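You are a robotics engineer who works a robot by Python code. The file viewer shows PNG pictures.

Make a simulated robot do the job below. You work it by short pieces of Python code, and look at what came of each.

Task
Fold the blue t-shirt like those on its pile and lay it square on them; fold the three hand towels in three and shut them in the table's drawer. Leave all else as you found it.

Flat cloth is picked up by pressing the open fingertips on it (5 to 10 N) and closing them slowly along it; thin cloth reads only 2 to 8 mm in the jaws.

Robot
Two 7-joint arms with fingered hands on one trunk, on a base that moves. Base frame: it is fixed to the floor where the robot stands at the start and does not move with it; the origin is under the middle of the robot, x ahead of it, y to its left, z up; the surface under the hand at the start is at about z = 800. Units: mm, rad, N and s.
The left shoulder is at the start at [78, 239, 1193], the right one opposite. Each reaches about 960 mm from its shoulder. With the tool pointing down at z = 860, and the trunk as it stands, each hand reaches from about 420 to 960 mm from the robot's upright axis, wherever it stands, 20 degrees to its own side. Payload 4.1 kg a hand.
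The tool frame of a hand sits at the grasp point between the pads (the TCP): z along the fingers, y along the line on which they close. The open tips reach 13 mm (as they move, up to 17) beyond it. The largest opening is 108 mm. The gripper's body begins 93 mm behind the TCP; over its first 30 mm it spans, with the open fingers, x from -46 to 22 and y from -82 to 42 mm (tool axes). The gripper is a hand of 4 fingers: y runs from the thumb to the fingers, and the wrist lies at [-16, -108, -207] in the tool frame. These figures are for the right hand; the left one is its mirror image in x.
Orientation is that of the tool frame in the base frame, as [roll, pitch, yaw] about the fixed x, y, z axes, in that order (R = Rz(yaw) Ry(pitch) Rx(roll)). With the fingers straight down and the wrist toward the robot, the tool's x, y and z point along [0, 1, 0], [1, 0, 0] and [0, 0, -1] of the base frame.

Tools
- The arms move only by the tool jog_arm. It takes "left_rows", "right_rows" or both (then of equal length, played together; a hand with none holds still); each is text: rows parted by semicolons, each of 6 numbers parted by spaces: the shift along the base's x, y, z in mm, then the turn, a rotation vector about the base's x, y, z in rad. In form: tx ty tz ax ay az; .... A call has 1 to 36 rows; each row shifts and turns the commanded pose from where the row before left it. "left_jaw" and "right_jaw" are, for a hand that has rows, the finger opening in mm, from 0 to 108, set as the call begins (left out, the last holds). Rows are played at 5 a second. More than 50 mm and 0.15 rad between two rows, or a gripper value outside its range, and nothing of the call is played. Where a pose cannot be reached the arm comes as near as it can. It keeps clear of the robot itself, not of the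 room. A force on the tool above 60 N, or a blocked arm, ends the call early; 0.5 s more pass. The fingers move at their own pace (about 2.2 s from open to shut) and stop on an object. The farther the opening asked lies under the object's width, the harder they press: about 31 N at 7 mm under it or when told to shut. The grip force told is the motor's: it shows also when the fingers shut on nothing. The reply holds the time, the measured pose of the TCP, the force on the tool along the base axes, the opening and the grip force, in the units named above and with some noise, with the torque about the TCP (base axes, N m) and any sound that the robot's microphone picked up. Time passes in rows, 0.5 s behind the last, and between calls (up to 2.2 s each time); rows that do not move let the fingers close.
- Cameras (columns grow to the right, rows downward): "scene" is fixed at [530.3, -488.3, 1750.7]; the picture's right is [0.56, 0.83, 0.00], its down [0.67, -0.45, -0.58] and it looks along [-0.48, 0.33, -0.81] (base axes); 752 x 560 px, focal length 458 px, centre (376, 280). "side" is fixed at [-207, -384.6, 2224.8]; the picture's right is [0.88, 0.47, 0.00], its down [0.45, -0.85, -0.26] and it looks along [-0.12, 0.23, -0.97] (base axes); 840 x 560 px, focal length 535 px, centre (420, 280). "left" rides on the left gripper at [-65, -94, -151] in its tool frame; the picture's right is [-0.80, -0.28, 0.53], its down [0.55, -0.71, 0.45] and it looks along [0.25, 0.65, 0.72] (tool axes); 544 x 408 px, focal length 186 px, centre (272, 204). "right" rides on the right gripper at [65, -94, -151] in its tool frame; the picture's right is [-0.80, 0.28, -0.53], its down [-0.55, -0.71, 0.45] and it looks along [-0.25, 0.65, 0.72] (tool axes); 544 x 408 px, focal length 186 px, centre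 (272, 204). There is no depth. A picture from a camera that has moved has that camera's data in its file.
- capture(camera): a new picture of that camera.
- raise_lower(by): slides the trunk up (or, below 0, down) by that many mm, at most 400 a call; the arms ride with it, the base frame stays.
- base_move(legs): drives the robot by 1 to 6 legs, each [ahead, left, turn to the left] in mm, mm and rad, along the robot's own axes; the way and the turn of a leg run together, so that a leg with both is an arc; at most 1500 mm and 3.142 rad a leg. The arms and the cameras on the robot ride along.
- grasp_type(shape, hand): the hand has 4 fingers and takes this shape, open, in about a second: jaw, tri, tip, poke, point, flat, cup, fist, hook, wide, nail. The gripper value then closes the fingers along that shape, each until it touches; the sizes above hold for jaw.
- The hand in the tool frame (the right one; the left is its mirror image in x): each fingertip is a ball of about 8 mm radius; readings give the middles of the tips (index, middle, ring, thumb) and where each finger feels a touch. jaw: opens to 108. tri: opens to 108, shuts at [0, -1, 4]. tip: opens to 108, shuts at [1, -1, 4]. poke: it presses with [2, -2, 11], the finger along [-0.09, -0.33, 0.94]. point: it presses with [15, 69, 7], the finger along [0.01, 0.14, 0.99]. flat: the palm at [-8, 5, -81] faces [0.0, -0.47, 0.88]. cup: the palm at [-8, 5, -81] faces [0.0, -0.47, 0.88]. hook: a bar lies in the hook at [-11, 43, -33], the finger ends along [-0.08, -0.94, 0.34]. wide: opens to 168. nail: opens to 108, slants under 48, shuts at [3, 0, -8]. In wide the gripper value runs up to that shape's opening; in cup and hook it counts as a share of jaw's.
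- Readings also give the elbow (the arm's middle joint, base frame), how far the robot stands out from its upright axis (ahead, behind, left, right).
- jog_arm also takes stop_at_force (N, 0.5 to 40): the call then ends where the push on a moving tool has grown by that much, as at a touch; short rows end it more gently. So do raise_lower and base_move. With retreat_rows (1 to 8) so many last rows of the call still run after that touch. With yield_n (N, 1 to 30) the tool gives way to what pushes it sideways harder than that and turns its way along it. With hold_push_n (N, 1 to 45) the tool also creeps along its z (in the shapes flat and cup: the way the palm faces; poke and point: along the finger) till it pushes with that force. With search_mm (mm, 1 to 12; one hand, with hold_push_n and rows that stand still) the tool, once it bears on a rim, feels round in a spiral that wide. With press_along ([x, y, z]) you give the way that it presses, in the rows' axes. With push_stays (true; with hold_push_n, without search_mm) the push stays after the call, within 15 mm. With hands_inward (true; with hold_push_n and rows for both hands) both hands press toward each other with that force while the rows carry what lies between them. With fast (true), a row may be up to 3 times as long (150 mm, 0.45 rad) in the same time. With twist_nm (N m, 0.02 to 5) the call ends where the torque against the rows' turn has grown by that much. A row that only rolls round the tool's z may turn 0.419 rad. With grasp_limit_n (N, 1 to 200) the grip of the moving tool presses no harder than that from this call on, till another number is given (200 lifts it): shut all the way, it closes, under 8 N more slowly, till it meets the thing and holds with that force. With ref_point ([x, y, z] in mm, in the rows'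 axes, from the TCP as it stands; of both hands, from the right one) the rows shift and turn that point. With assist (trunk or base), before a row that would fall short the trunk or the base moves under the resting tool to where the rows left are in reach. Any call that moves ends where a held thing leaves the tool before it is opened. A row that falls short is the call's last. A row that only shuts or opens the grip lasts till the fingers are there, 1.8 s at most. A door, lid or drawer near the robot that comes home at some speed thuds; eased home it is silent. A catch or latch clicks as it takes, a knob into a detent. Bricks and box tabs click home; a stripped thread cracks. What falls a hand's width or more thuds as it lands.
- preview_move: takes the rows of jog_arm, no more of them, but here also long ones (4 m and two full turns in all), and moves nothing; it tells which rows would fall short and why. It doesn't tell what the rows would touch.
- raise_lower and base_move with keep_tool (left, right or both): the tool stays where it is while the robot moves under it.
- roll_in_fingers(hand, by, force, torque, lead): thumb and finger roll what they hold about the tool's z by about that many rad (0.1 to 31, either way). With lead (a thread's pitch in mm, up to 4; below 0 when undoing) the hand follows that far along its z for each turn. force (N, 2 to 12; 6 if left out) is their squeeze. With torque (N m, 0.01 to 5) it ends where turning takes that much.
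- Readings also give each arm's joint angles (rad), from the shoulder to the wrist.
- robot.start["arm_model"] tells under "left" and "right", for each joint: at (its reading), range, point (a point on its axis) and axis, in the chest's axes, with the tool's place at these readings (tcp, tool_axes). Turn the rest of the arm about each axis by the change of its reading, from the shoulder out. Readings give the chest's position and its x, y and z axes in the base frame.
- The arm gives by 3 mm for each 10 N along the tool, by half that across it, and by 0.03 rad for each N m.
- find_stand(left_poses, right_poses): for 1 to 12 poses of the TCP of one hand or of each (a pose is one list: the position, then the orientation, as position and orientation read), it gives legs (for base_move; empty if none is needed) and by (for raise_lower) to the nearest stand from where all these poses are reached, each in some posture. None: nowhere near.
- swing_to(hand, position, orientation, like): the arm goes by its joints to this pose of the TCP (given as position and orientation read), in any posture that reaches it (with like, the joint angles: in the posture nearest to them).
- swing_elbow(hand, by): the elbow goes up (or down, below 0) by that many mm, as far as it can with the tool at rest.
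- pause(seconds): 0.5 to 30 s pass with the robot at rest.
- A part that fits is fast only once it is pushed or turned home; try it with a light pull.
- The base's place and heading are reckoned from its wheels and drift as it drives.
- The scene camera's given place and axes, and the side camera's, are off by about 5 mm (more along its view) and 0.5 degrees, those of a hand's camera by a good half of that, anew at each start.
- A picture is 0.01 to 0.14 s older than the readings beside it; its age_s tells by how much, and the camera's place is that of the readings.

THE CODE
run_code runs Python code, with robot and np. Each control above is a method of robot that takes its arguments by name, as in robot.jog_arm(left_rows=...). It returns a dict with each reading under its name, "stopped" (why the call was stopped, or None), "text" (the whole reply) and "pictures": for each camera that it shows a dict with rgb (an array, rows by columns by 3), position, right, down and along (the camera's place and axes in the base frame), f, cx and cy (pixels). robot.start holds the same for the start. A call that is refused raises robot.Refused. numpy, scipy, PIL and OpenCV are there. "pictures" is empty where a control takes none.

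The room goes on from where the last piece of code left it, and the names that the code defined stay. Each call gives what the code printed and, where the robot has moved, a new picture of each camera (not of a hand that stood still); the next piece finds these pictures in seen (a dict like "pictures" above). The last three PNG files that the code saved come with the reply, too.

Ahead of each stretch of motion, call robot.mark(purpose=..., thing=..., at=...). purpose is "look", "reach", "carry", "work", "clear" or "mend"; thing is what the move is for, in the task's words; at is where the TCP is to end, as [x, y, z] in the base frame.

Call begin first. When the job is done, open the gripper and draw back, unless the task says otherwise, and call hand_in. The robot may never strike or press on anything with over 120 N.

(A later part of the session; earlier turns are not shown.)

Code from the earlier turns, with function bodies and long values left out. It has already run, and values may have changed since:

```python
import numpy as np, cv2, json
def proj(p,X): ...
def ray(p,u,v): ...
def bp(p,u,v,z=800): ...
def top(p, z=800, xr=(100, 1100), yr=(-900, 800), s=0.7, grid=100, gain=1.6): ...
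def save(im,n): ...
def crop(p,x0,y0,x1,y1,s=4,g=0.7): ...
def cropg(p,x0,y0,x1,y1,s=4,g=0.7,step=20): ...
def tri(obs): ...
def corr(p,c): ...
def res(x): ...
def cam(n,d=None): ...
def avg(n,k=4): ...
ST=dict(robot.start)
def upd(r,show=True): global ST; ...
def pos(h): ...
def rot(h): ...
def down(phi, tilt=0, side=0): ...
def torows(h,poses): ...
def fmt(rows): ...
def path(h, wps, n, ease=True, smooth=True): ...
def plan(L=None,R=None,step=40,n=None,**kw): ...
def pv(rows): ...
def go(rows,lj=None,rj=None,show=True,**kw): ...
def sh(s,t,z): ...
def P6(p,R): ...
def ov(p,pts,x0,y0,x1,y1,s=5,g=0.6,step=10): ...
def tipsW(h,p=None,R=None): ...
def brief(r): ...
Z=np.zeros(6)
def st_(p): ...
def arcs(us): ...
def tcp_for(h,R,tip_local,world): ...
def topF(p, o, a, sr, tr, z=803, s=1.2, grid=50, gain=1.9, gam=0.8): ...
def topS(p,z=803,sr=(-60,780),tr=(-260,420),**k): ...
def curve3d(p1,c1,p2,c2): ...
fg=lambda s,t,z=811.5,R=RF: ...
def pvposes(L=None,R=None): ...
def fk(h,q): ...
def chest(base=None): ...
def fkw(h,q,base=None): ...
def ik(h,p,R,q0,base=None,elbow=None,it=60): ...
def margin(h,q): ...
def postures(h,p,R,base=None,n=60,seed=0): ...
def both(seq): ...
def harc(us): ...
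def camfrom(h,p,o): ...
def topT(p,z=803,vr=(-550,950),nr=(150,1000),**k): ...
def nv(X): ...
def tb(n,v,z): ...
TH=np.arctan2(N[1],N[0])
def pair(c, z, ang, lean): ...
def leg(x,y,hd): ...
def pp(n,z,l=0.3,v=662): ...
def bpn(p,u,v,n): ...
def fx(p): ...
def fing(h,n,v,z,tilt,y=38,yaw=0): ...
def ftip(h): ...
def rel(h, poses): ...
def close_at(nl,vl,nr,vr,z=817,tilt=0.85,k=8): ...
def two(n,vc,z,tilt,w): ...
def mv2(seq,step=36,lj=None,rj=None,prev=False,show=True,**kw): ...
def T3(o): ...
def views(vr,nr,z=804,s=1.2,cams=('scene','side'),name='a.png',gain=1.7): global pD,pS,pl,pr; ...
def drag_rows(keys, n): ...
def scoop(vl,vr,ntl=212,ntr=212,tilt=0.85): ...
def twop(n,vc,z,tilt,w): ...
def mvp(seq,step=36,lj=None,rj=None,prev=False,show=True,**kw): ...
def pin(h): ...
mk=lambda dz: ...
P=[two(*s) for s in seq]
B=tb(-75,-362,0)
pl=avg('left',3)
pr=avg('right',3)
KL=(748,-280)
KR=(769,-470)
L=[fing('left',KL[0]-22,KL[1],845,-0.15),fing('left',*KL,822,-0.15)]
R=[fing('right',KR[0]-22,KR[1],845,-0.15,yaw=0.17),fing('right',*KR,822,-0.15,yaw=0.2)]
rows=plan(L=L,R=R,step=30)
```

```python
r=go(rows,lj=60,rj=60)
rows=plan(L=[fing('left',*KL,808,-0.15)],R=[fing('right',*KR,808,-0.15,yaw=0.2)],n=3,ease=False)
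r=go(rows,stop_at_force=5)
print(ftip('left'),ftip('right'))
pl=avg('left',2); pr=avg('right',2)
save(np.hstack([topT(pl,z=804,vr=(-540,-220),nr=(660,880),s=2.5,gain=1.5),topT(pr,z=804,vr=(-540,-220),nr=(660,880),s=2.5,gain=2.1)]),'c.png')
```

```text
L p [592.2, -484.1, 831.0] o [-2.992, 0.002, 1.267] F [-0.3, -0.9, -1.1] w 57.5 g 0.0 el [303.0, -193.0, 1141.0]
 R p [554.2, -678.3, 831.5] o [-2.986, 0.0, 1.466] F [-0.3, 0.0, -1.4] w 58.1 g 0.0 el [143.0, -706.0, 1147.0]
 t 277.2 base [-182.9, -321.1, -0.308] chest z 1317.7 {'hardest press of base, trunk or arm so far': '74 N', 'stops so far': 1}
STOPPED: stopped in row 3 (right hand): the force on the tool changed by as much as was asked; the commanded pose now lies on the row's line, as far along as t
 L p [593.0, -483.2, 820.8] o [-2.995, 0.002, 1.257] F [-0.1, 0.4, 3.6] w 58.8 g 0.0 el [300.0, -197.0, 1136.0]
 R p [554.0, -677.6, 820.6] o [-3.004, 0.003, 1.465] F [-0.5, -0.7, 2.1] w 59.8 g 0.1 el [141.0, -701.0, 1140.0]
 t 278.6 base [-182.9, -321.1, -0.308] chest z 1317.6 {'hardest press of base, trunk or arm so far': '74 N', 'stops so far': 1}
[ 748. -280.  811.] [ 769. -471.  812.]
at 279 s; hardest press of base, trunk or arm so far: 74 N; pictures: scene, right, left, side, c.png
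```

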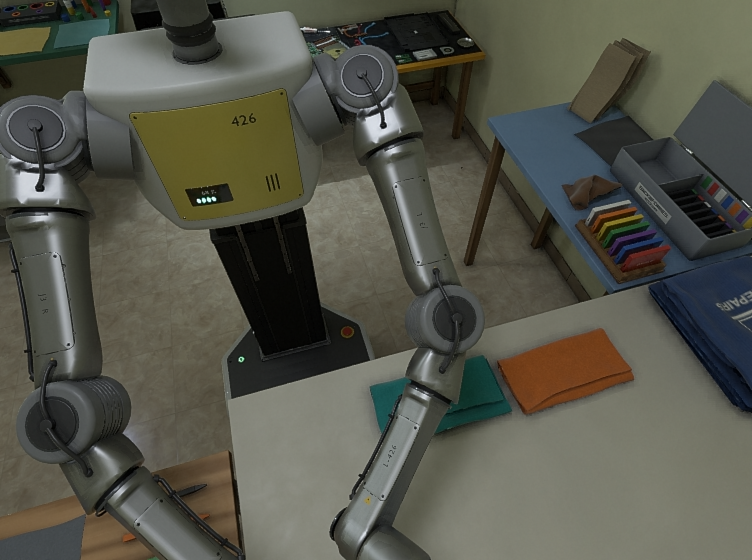

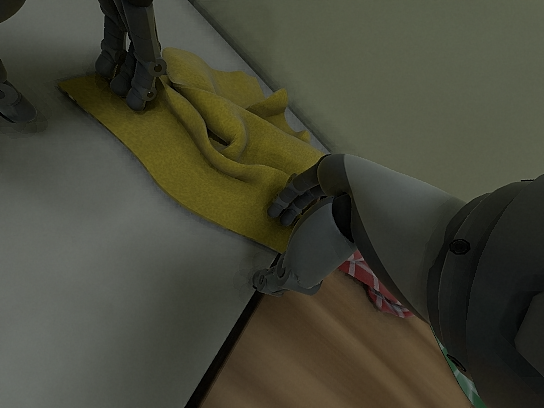

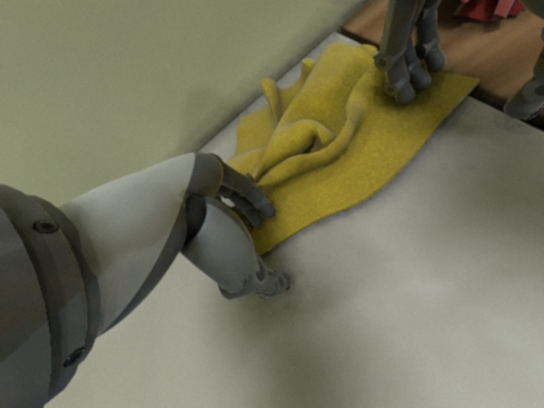

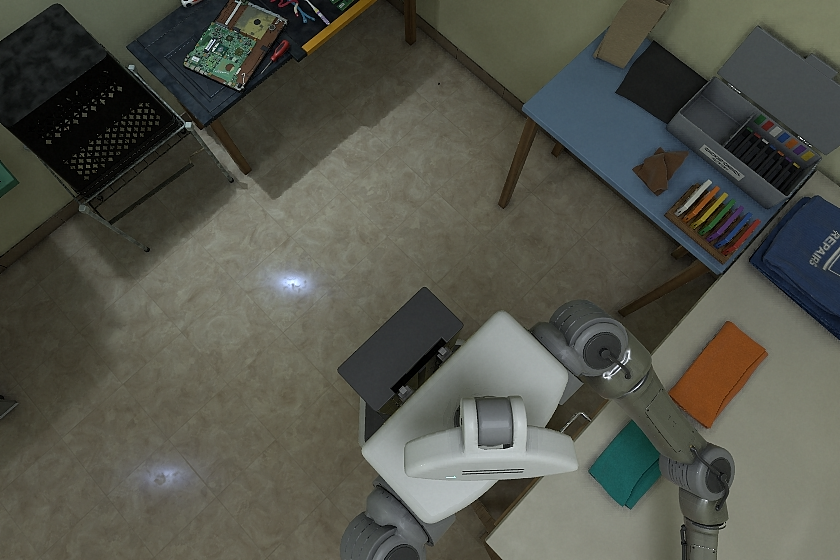

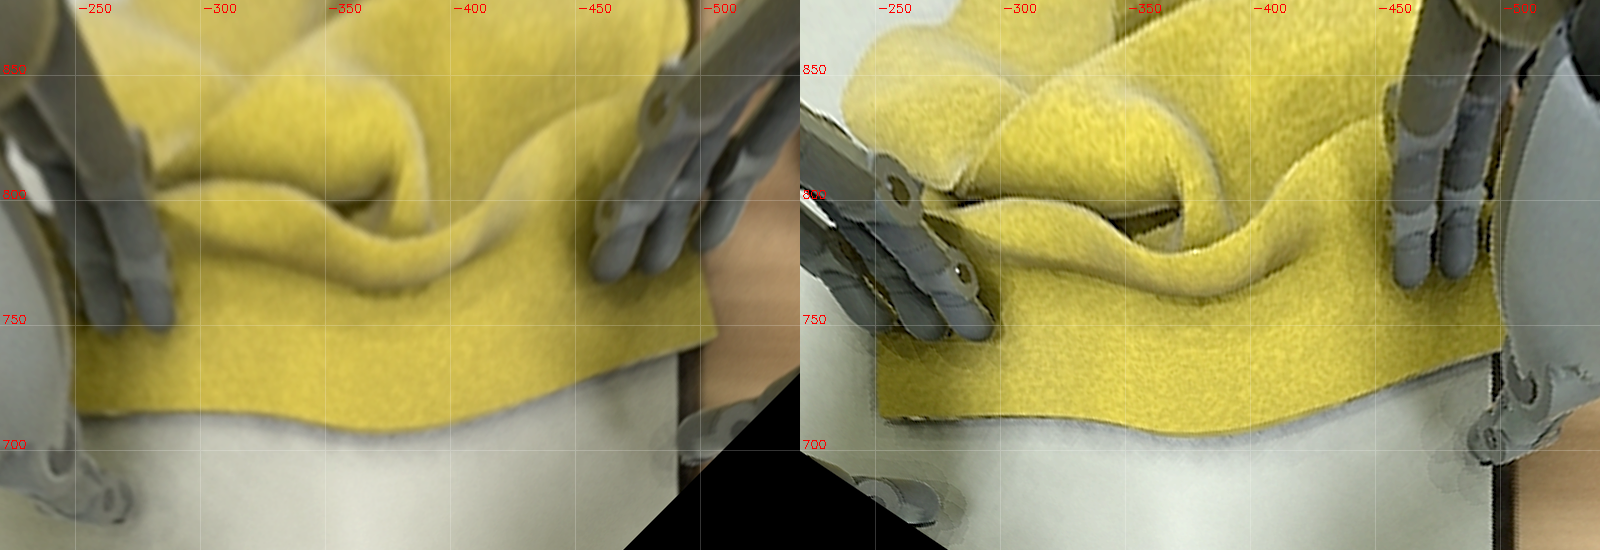

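```python
def drag2(keys,n):
    # keys: (nl,vl,yawl,nr,vr,yawr)
    K=np.array(keys,float); d=np.r_[0,np.cumsum([max(np.hypot(*(K[i+1,:2]-K[i,:2])),np.hypot(*(K[i+1,3:5]-K[i,3:5]))) for i in range(len(K)-1)])]; d/=d[-1]
    u=np.arange(n+1)/n; u=0.6*u+0.4*(1-np.cos(np.pi*u))/2
    from scipy.interpolate import PchipInterpolator
    X=PchipInterpolator(d,K)(np.clip(u,0,1))
    return {'left':rel('left',[fing('left',x[0],x[1],811,-0.15,yaw=x[2]) for x in X]),'right':rel('right',[fing('right',x[3],x[4],811,-0.15,yaw=x[5]) for x in X])}
rows=drag2([(748,-280,0,769,-471,0.2),(690,-258,0,696,-456,0.1),(540,-251,0,540,-453,0)],12)
robot.mark(purpose='work',thing='yellow hand towel, draw it flat to the edge',at=fing('left',400,-251,811,-0.15)[0].round().tolist())
r=go(rows,hold_push_n=4,press_along=[0,0,-1])
print(ftip('left'),ftip('right'))
pl=avg('left',2); pr=avg('right',2)
save(np.hstack([topT(pl,z=803,vr=(-540,-170),nr=(450,950),s=1.6,gain=1.5),topT(pr,z=803,vr=(-540,-170),nr=(450,950),s=1.6,gain=2.1)]),'c.png')
```

```text
L p [403.8, -392.2, 820.0] o [-3.004, 0.003, 1.257] F [3.7, 0.6, 6.5] w 59.8 g 0.1 el [247.0, -23.0, 1073.0]
 R p [341.8, -584.1, 820.4] o [-3.004, -0.004, 1.256] F [2.7, -0.8, 6.1] w 60.5 g 0.1 el [-11.0, -781.0, 1045.0]
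 t 281.5 base [-182.9, -321.1, -0.308] chest z 1317.8 {'hardest press of base, trunk or arm so far': '74 N', 'stops so far': 1}
[ 541. -250.  811.] [ 540. -454.  811.]
at 282 s; hardest press of base, trunk or arm so far: 74 N; pictures: scene, right, left, side, c.png
```

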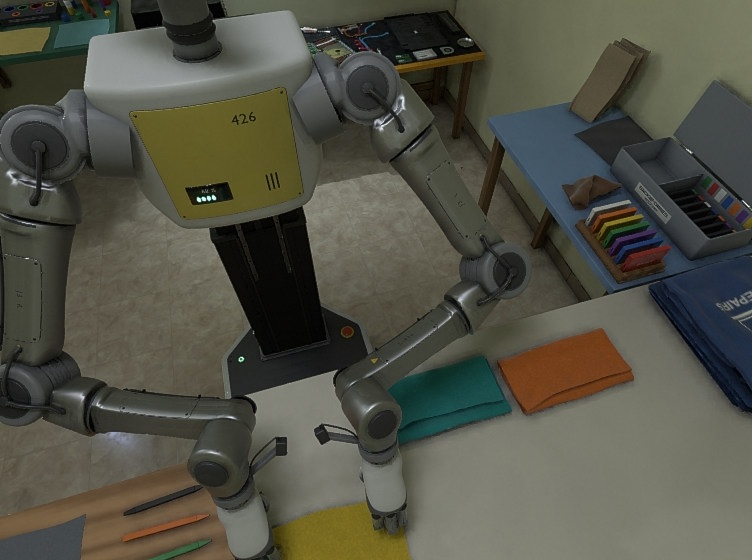

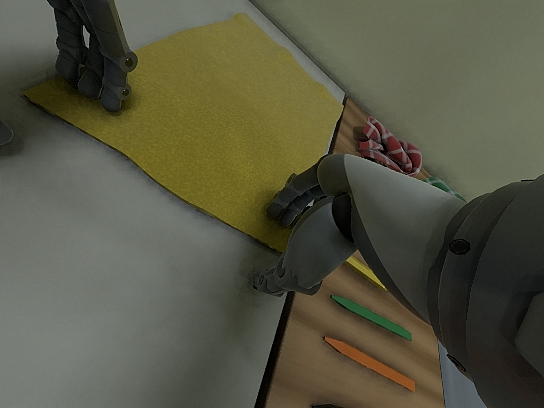

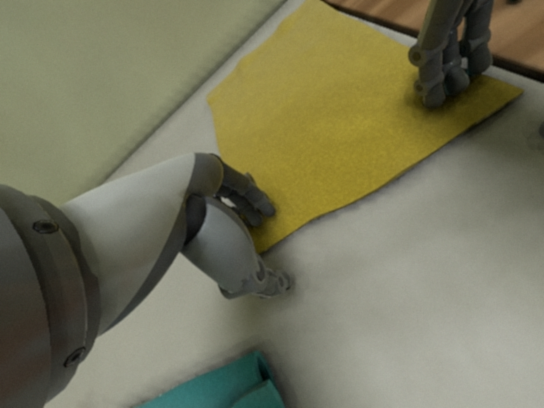

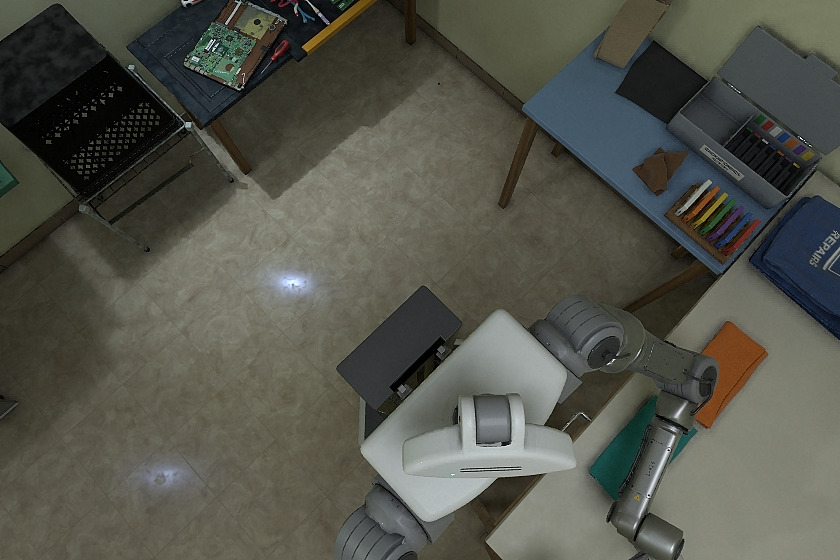

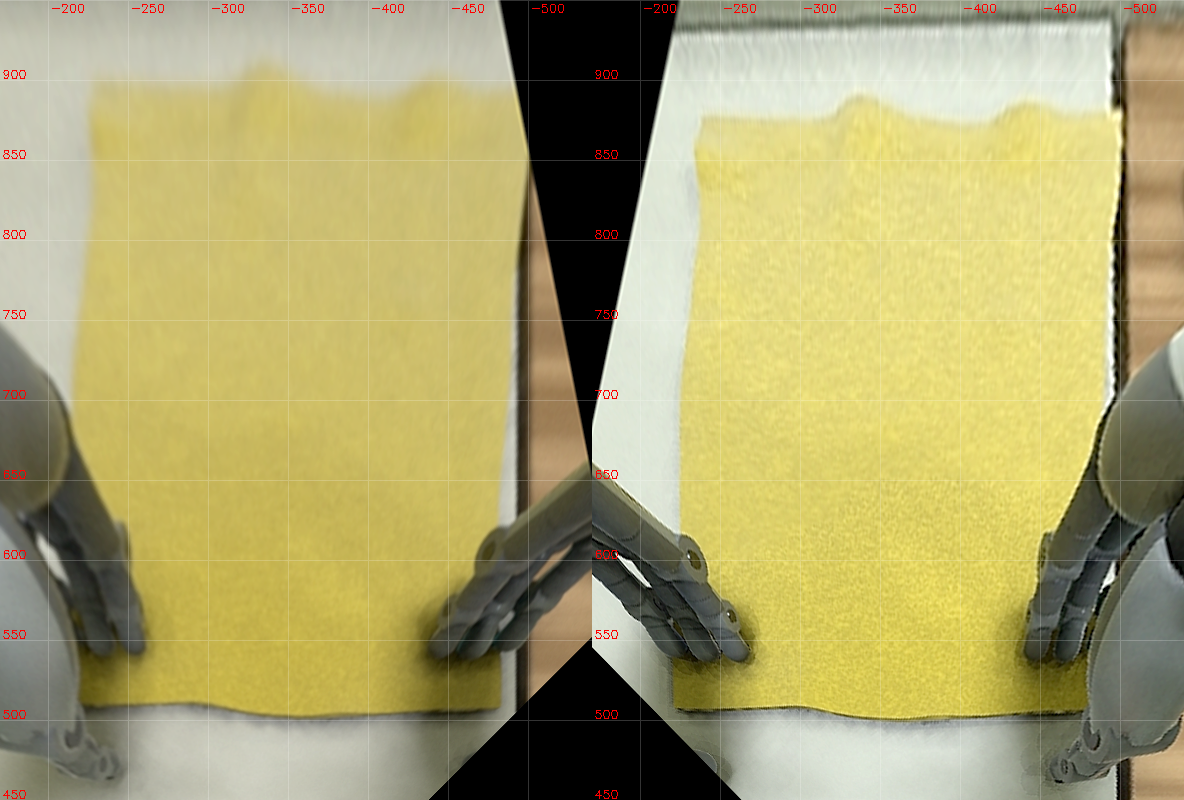

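```python
B=tb(-218,-362,0)
r=upd(robot.base_move(legs=[leg(B[0],B[1],TH)]))
print(ftip('left'),ftip('right'))
pl=avg('left',2); pr=avg('right',2)
save(np.hstack([topT(pl,z=801,vr=(-540,-170),nr=(200,520),s=2,gain=1.5),topT(pr,z=801,vr=(-540,-170),nr=(200,520),s=2,gain=2.1)]),'c.png')
```

```text
L p [268.9, -351.5, 819.8] o [-2.998, 0.004, 1.257] F [-1.8, -0.5, 6.3] w 59.5 g 0.1 el [114.0, 17.0, 1073.0]
 R p [207.3, -542.6, 820.1] o [-3.0, -0.003, 1.256] F [-1.3, 1.3, 6.3] w 59.8 g 0.1 el [-144.0, -740.0, 1045.0]
 t 283.5 base [-313.8, -277.1, -0.308] chest z 1317.8 {'hardest press of base, trunk or arm so far': '74 N', 'stops so far': 1}
[ 400. -253.  811.] [ 398. -455.  811.]
at 284 s; hardest press of base, trunk or arm so far: 74 N; pictures: scene, right, left, side, c.png
```

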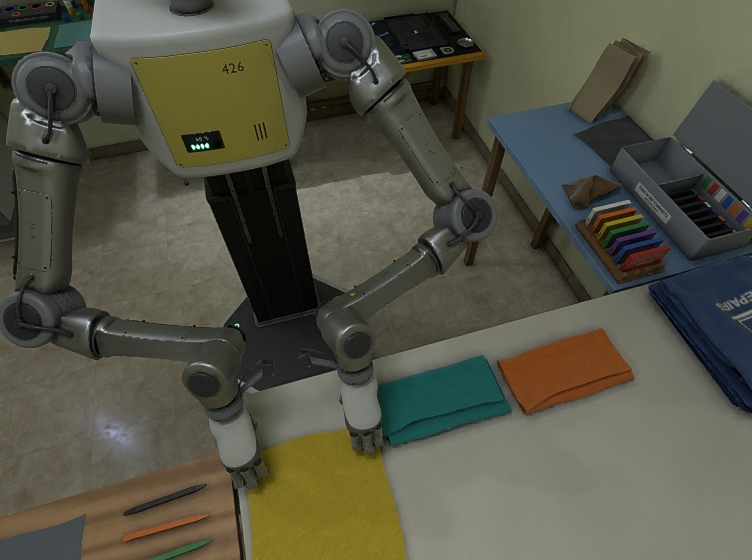

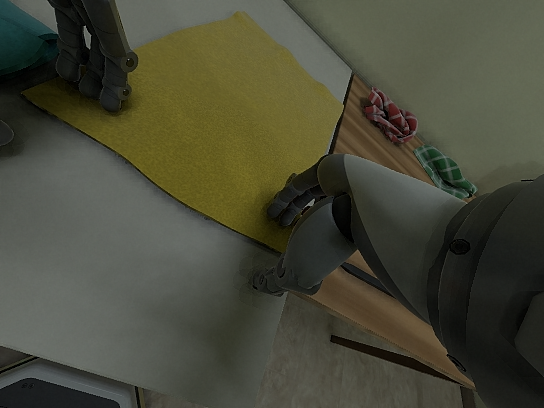

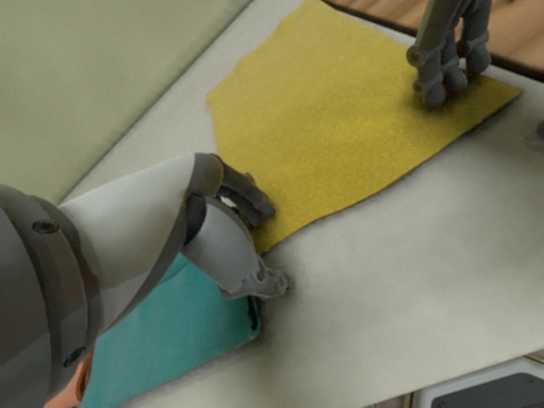

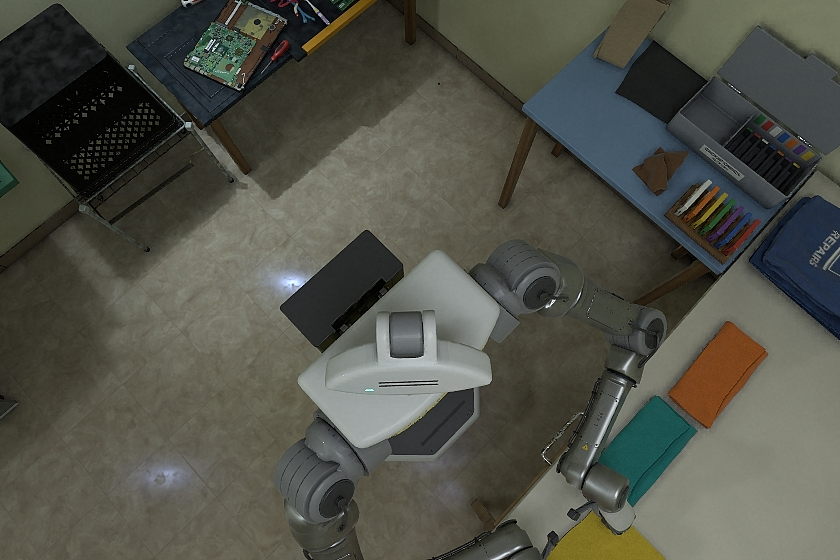

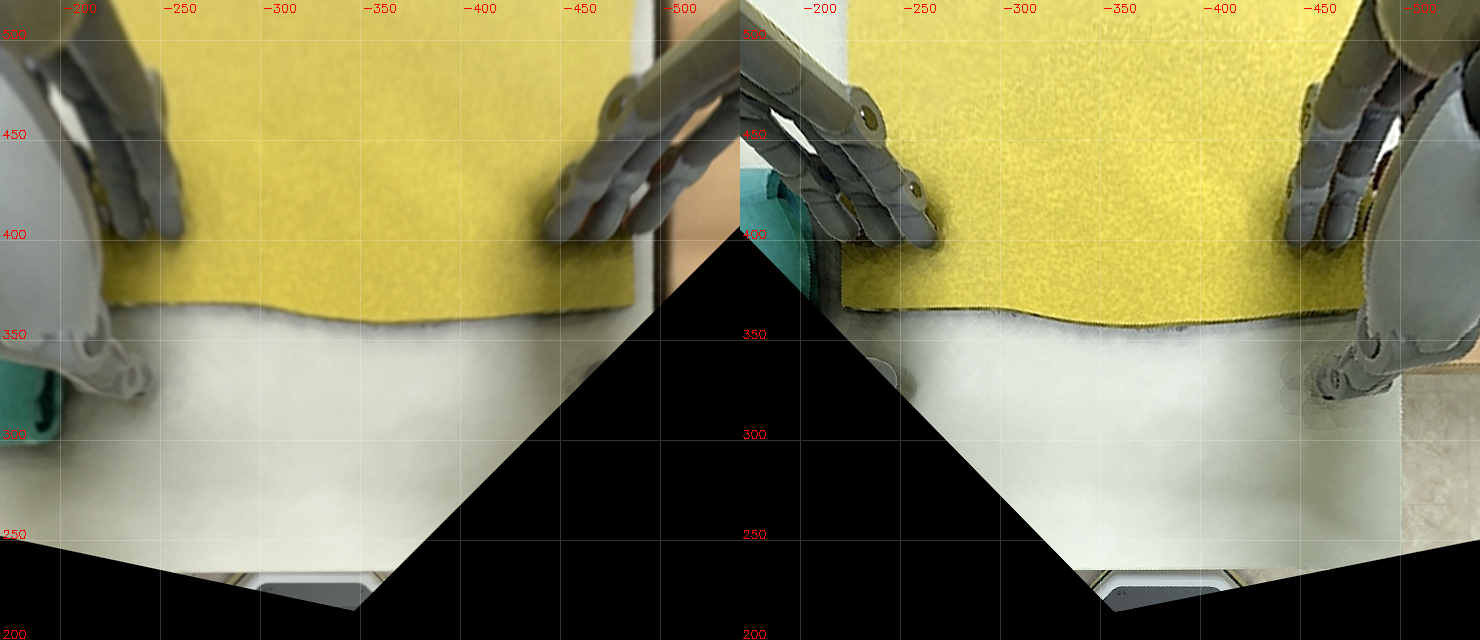

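```python
VL,VR=-252,-455
rows=drag2([(400,-253,0,398,-455,0),(320,VL,0,320,VR,0),(237,VL,0,237,VR,0)],9)
robot.mark(purpose='work',thing='yellow hand towel, draw it over the edge',at=fing('left',237,VL,811,-0.15)[0].round().tolist())
r=go(rows,hold_push_n=4,press_along=[0,0,-1])
print(ftip('left'),ftip('right'))
keys=[(237,817,-0.1),(238,820,0.03),(239,820,0.17),(240,820,0.31),(241,820,0.45),(242,820,0.59),(243,820,0.72),(244,820,0.82),(245,820,0.85)]
rows={h:torows(h,[fing(h,n,v,z,t) for n,z,t in keys]) for h,v in(('left',VL),('right',VR))}
robot.mark(purpose='reach',thing='yellow hand towel, near corners',at=fing('left',215,VL,804,0.85,y=-8.5)[0].round().tolist())
r=go(rows)
pl=avg('left',2); pr=avg('right',2)
print(ftip('left'),ftip('right'))
save(np.hstack([cropg(pl,150,120,420,330,3),cropg(pr,124,120,394,330,3,g=0.55)]),'c.png')
views((-520,-160),(150,400),s=2.2,cams=('scene',),name='d.png',z=800)
```

```text
L p [115.1, -301.7, 819.9] o [-3.004, 0.004, 1.257] F [1.0, 0.7, 2.7] w 59.8 g 0.0 el [35.0, 77.0, 1031.0]
 R p [55.8, -493.7, 820.6] o [-3.007, -0.005, 1.258] F [2.9, 0.4, 5.0] w 60.9 g 0.1 el [-248.0, -739.0, 1004.0]
 t 285.8 base [-313.7, -277.1, -0.308] chest z 1317.7 {'hardest press of base, trunk or arm so far': '74 N', 'stops so far': 1}
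[ 238. -253.  811.] [ 240. -454.  811.]
 L p [128.8, -305.9, 793.4] o [2.302, -0.001, 1.265] F [0.2, -0.9, 2.8] w 59.5 g 0.1 el [-40.0, 77.0, 990.0]
 R p [67.4, -499.5, 792.1] o [2.297, 0.002, 1.263] F [-0.8, 0.4, -1.4] w 60.5 g 0.1 el [-309.0, -709.0, 979.0]
 t 288.6 base [-313.7, -277.1, -0.308] chest z 1317.8 {'hardest press of base, trunk or arm so far': '74 N', 'stops so far': 1}
[ 244. -252.  818.] [ 244. -457.  817.]
at 289 s; hardest press of base, trunk or arm so far: 74 N; pictures: scene, right, left, side, c.png, d.png
```

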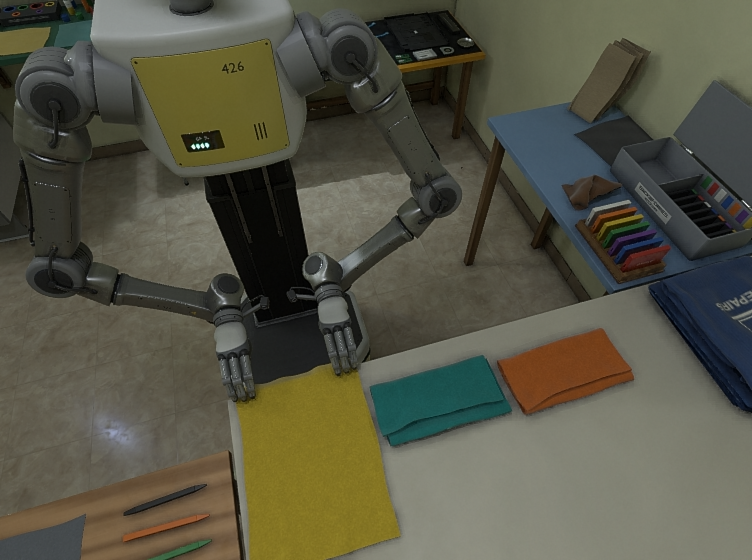

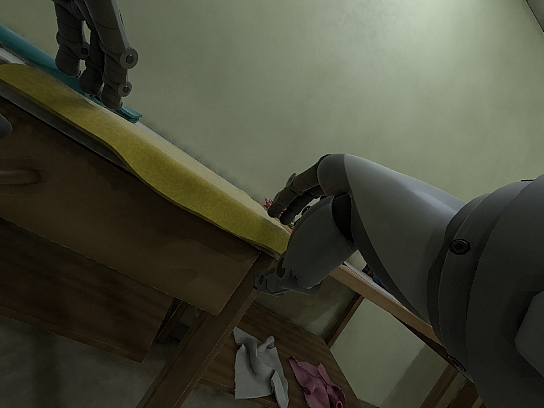

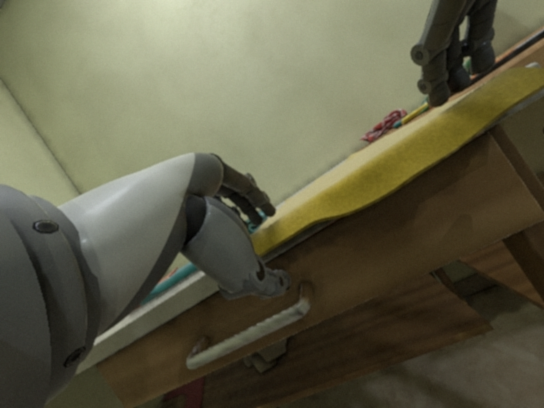

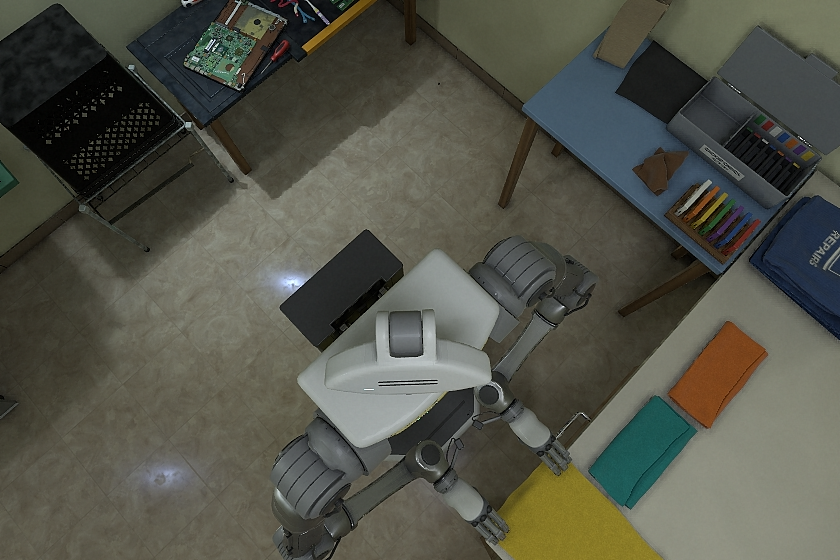

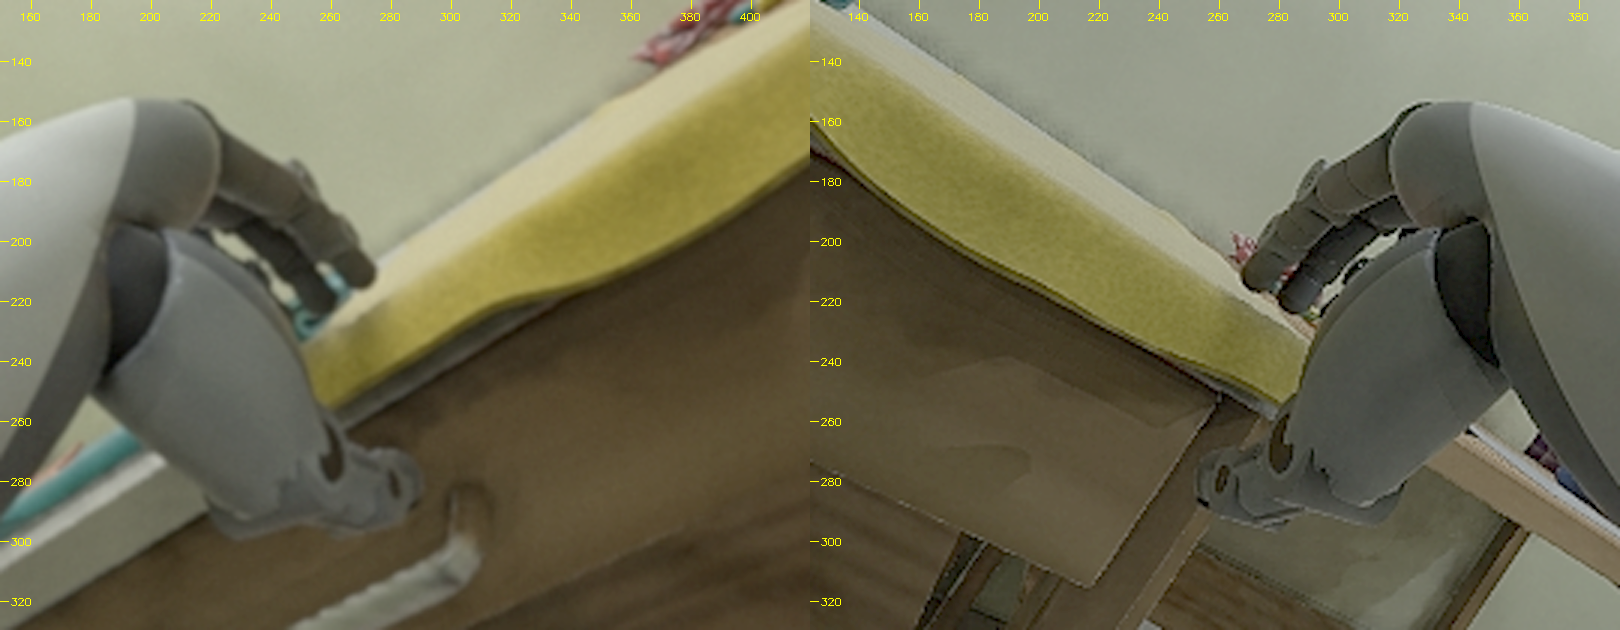

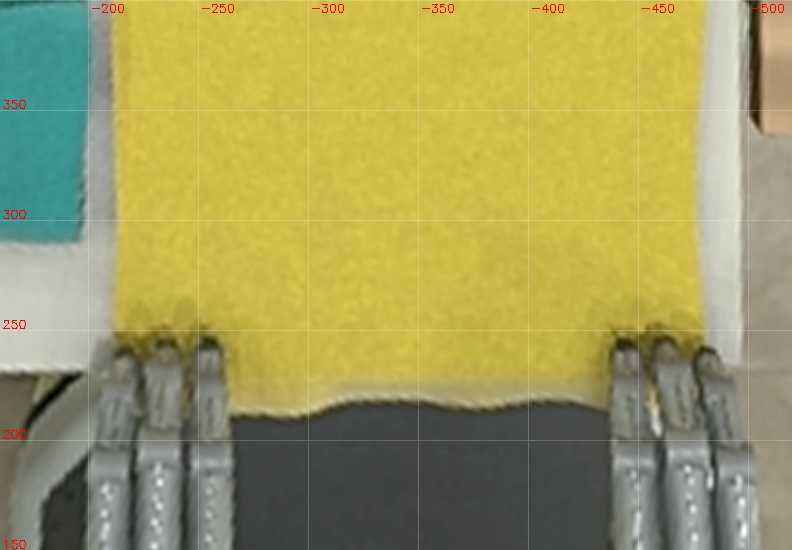

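```python
def scoop(vl,vr,ntl=212,ntr=212,tilt=0.85):
    rows={}
    for h,v,nt in(('left',vl,ntl),('right',vr,ntr)):
        th=[(202,764,37),(nt-5,767,35),(nt,772,31),(nt,778,27),(nt,784,23),(nt,789,20),(nt,794,17),(nt,798,14),(nt,802,11),(nt,805,8.5)]
        rows[h]=torows(h,[fing(h,n,v,z,tilt,y=-y) for n,z,y in th])+[Z]*2
    return rows
r=go(scoop(VL,VR,217,218),lj=0,rj=0)
print(nv(pos('left')),nv(pos('right')),ST['left_fingertips'],ST['right_fingertips'])
pl=avg('left',2); pr=avg('right',2)
save(np.vstack([np.hstack([cropg(pl,200,160,360,290,4),cropg(pr,184,160,344,290,4,g=0.5)]),np.hstack([cropg(pr,0,30,160,160,4,g=0.5),cropg(pl,384,30,544,160,4)])]),'c.png')
```

```text
L p [132.7, -306.6, 813.4] o [2.29, 0.003, 1.26] F [1.0, -0.4, 1.6] w 0.0 g 31.0 el [-33.0, 82.0, 996.0]
 R p [71.8, -501.2, 814.3] o [2.297, 0.002, 1.261] F [-0.2, 1.2, -0.2] w 0.0 g 31.0 el [-307.0, -717.0, 984.0]
 t 291.5 base [-313.7, -277.1, -0.308] chest z 1318.4 {'left_mean force': [0.93, -0.35, 1.86], 'right_mean force': [-0.31, 1.35, 0.07], 'hardest press of base, trunk or arm so far': '74 N', 'stops so far': 1}
[ 220. -252.  813.] [ 221. -456.  814.] [[-9.2, 2.5, 5.8], [10.4, 2.8, 4.4], [28.0, 1.0, 0.5], [-1.0, -10.3, 4.9]] [[10.3, 0.5, 3.6], [-11.6, 0.9, 2.9], [-27.4, 0.5, 1.1], [1.8, -9.7, 3.0]]
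at 292 s; hardest press of base, trunk or arm so far: 74 N; pictures: scene, right, left, side, c.png
```

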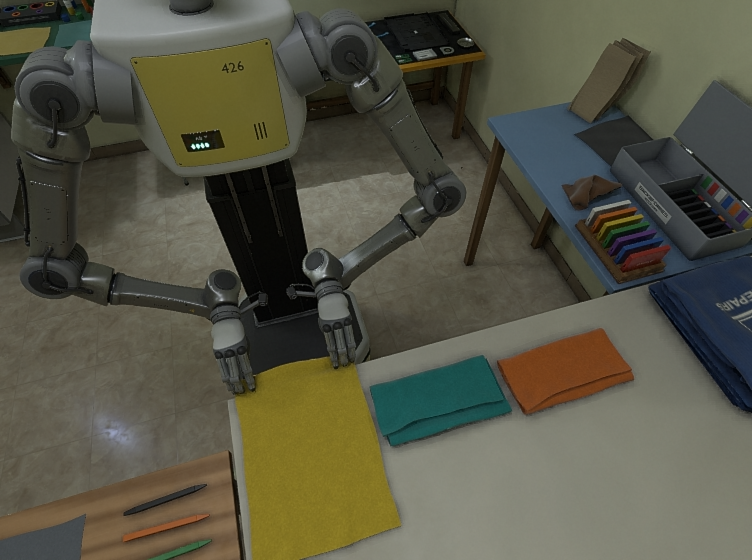

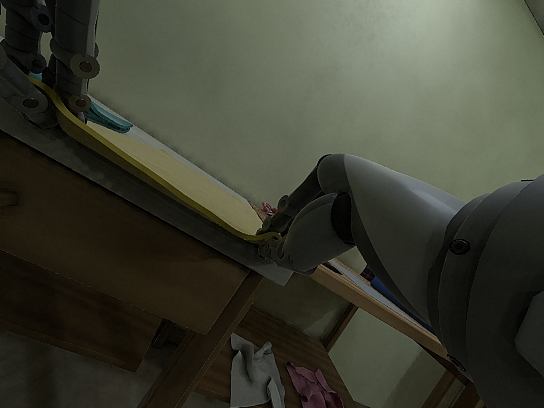

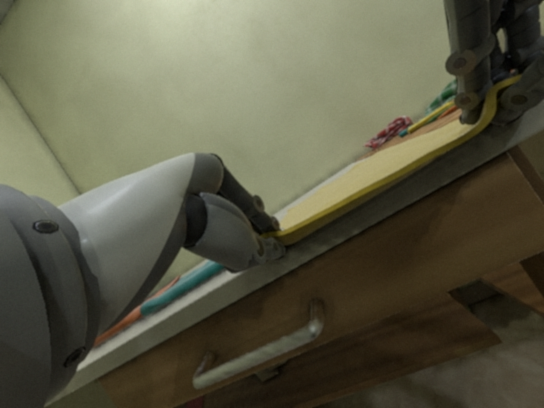

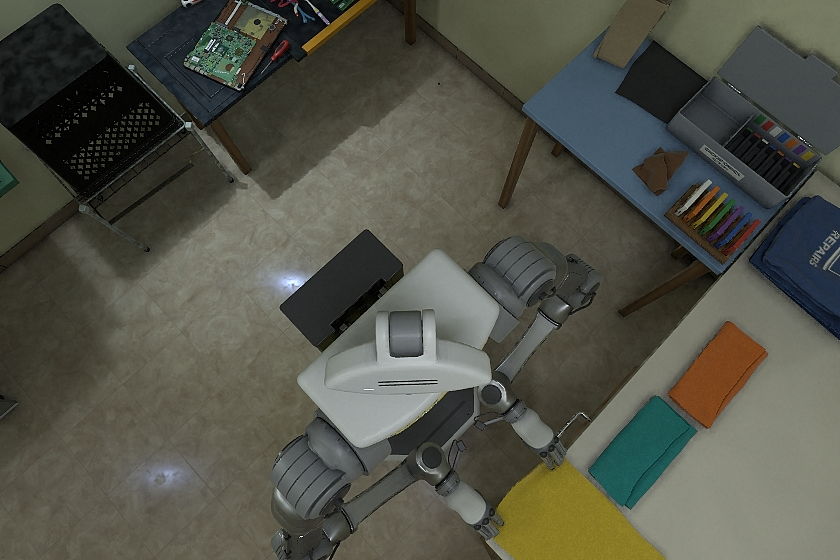

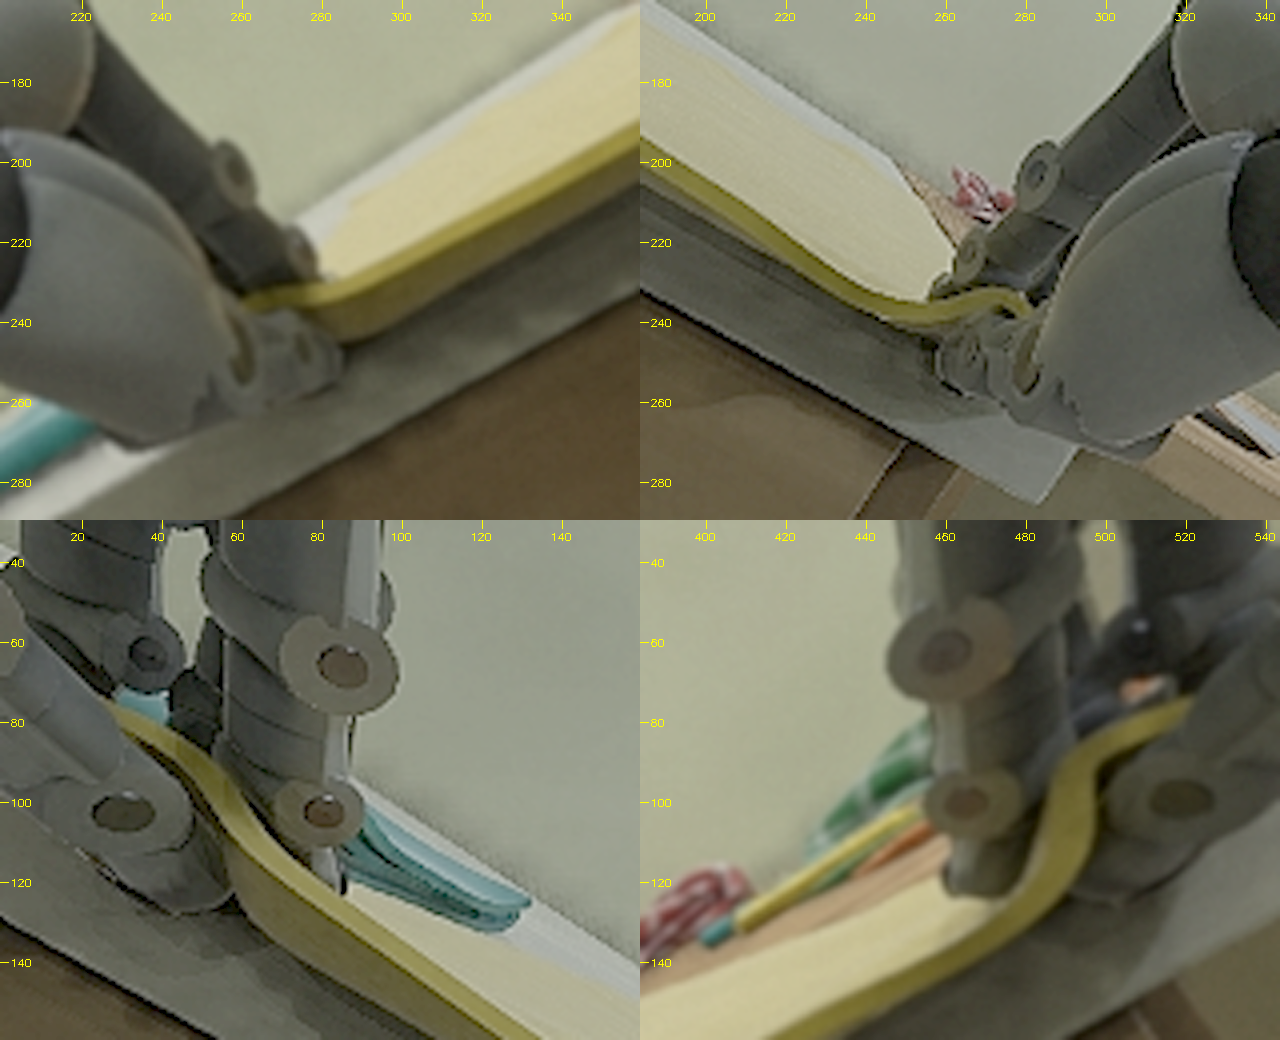

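```python
W=206; VC=-355
seq=[(242,VC,880,0.6,W),(275,VC,980,0.25,W),(292,VC,1100,-0.1,W),(280,VC,1192,-0.34,W)]
P=[two(*s) for s in seq]; rows=plan(L=[p[0] for p in P],R=[p[1] for p in P],step=38)
t=robot.preview_move(**{h+'_rows':fmt(v) for h,v in rows.items()})['text']; print(len(rows['left']),t[:200])
if t.startswith('every'):
    robot.mark(purpose='carry',thing='yellow hand towel',at=P[-1][0][0].round().tolist())
    r=go(rows)
    seq=[(226,VC,1177,-0.48,W),(218,VC,1137,-0.48,W),(326,VC,1093,-0.36,W),(445,VC,994,-0.25,W),(518,VC,897,-0.15,W),(545,VC,836,-0.15,W)]
    P=[two(*s) for s in seq]; rows=plan(L=[p[0] for p in P],R=[p[1] for p in P],step=36)
    print(len(rows['left']),robot.preview_move(**{h+'_rows':fmt(v) for h,v in rows.items()})['text'][:400])
    pS=fx(avg('scene',2)); save(cropg(pS,150,260,420,440,4),'c.png')
```

```text
14 every row is in reach
left fingertips at the last pose, as now bent (base frame): [[189.0, -334.0, 1186.0], [195.0, -316.0, 1187.0], [199.0, -299.0, 1191.0], [181.0, -323.0, 1191.0]]
right fingertips 
 L p [189.8, -325.1, 1193.0] o [-2.808, -0.005, 1.258] F [-0.1, -2.1, -1.0] w 0.0 g 30.8 el [213.0, 14.0, 1295.0]
 R p [126.6, -521.3, 1192.2] o [-2.812, 0.007, 1.261] F [1.6, 1.1, -0.9] w 0.0 g 31.2 el [-46.0, -817.0, 1304.0]
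 t 294.9 base [-313.7, -277.1, -0.308] chest z 1317.3 {'hardest press of base, trunk or arm so far': '74 N', 'stops so far': 1}
23 every row is in reach
left fingertips at the last pose, as now bent (base frame): [[442.0, -416.0, 830.0], [448.0, -397.0, 831.0], [452.0, -380.0, 834.0], [434.0, -404.0, 834.0]]
right fingertips at the last pose, as now bent (base frame): [[385.0, -593.0, 831.0], [376.0, -614.0, 833.0], [371.0, -628.0, 836.0], [371.0, -597.0, 834.0]]
at 295 s; hardest press of base, trunk or arm so far: 74 N; pictures: scene, right, left, side, c.png
```

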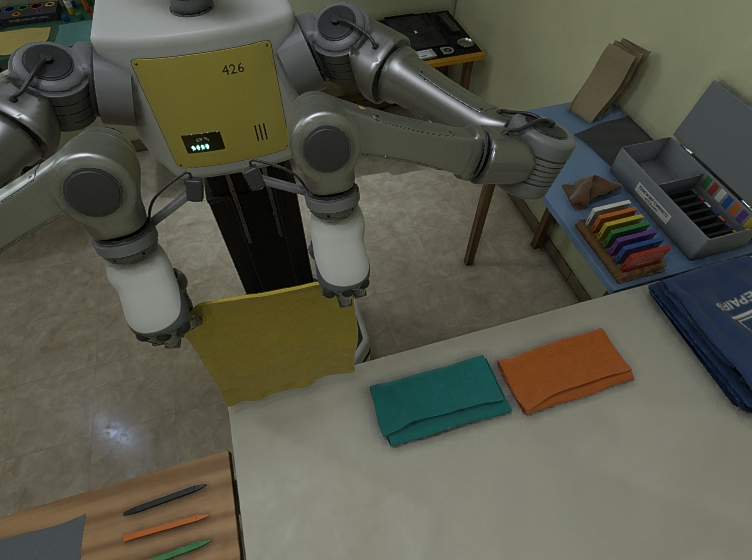

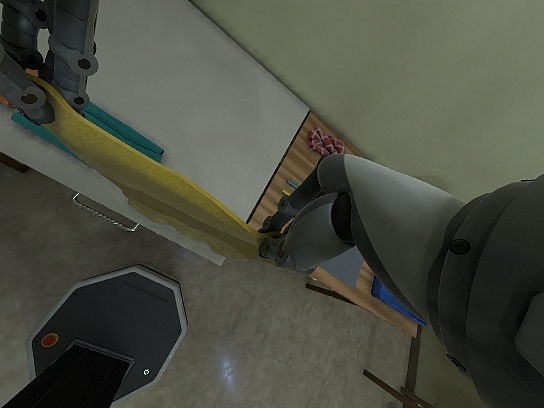

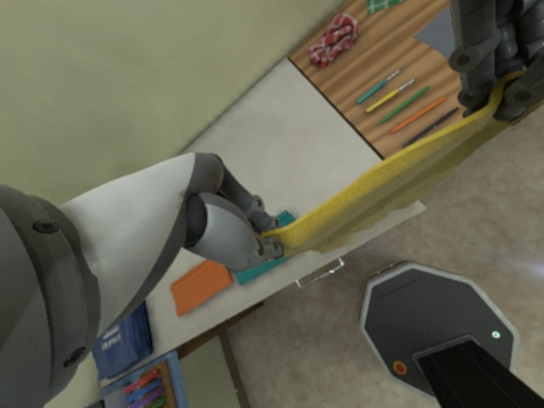

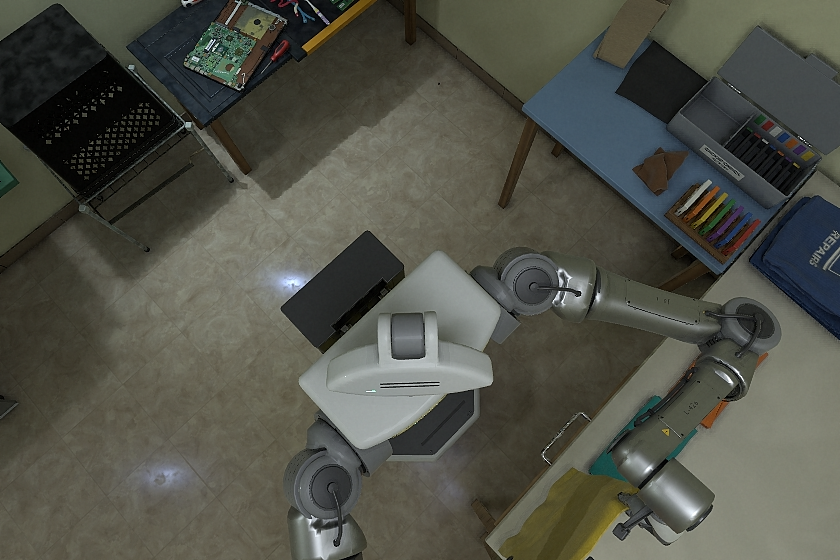

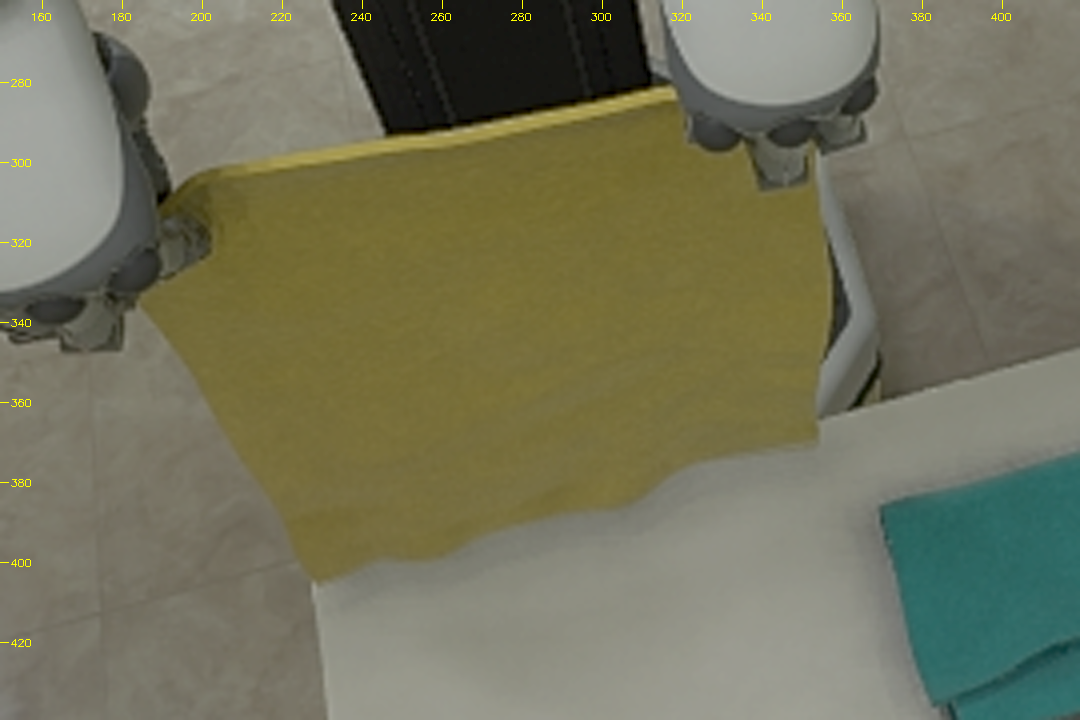

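```python
robot.mark(purpose='work',thing='yellow hand towel, lay it flat',at=P[-1][0][0].round().tolist())
r=go(rows)
views((-560,-100),(150,620),s=1.5,name='d.png',z=803)
pl=avg('left',2); pr=avg('right',2)
```

```text
L p [442.9, -406.1, 834.9] o [-2.988, 0.009, 1.26] F [0.3, -0.9, 0.3] w 0.0 g 30.8 el [180.0, -95.0, 1146.0]
 R p [380.7, -601.4, 835.0] o [-2.983, -0.005, 1.259] F [-0.5, 0.7, -0.9] w 0.0 g 31.2 el [-10.0, -707.0, 1151.0]
 t 300.3 base [-313.7, -277.1, -0.308] chest z 1317.7 {'hardest press of base, trunk or arm so far': '74 N', 'stops so far': 1}
at 300 s; hardest press of base, trunk or arm so far: 74 N; pictures: scene, right, left, side, d.png
```

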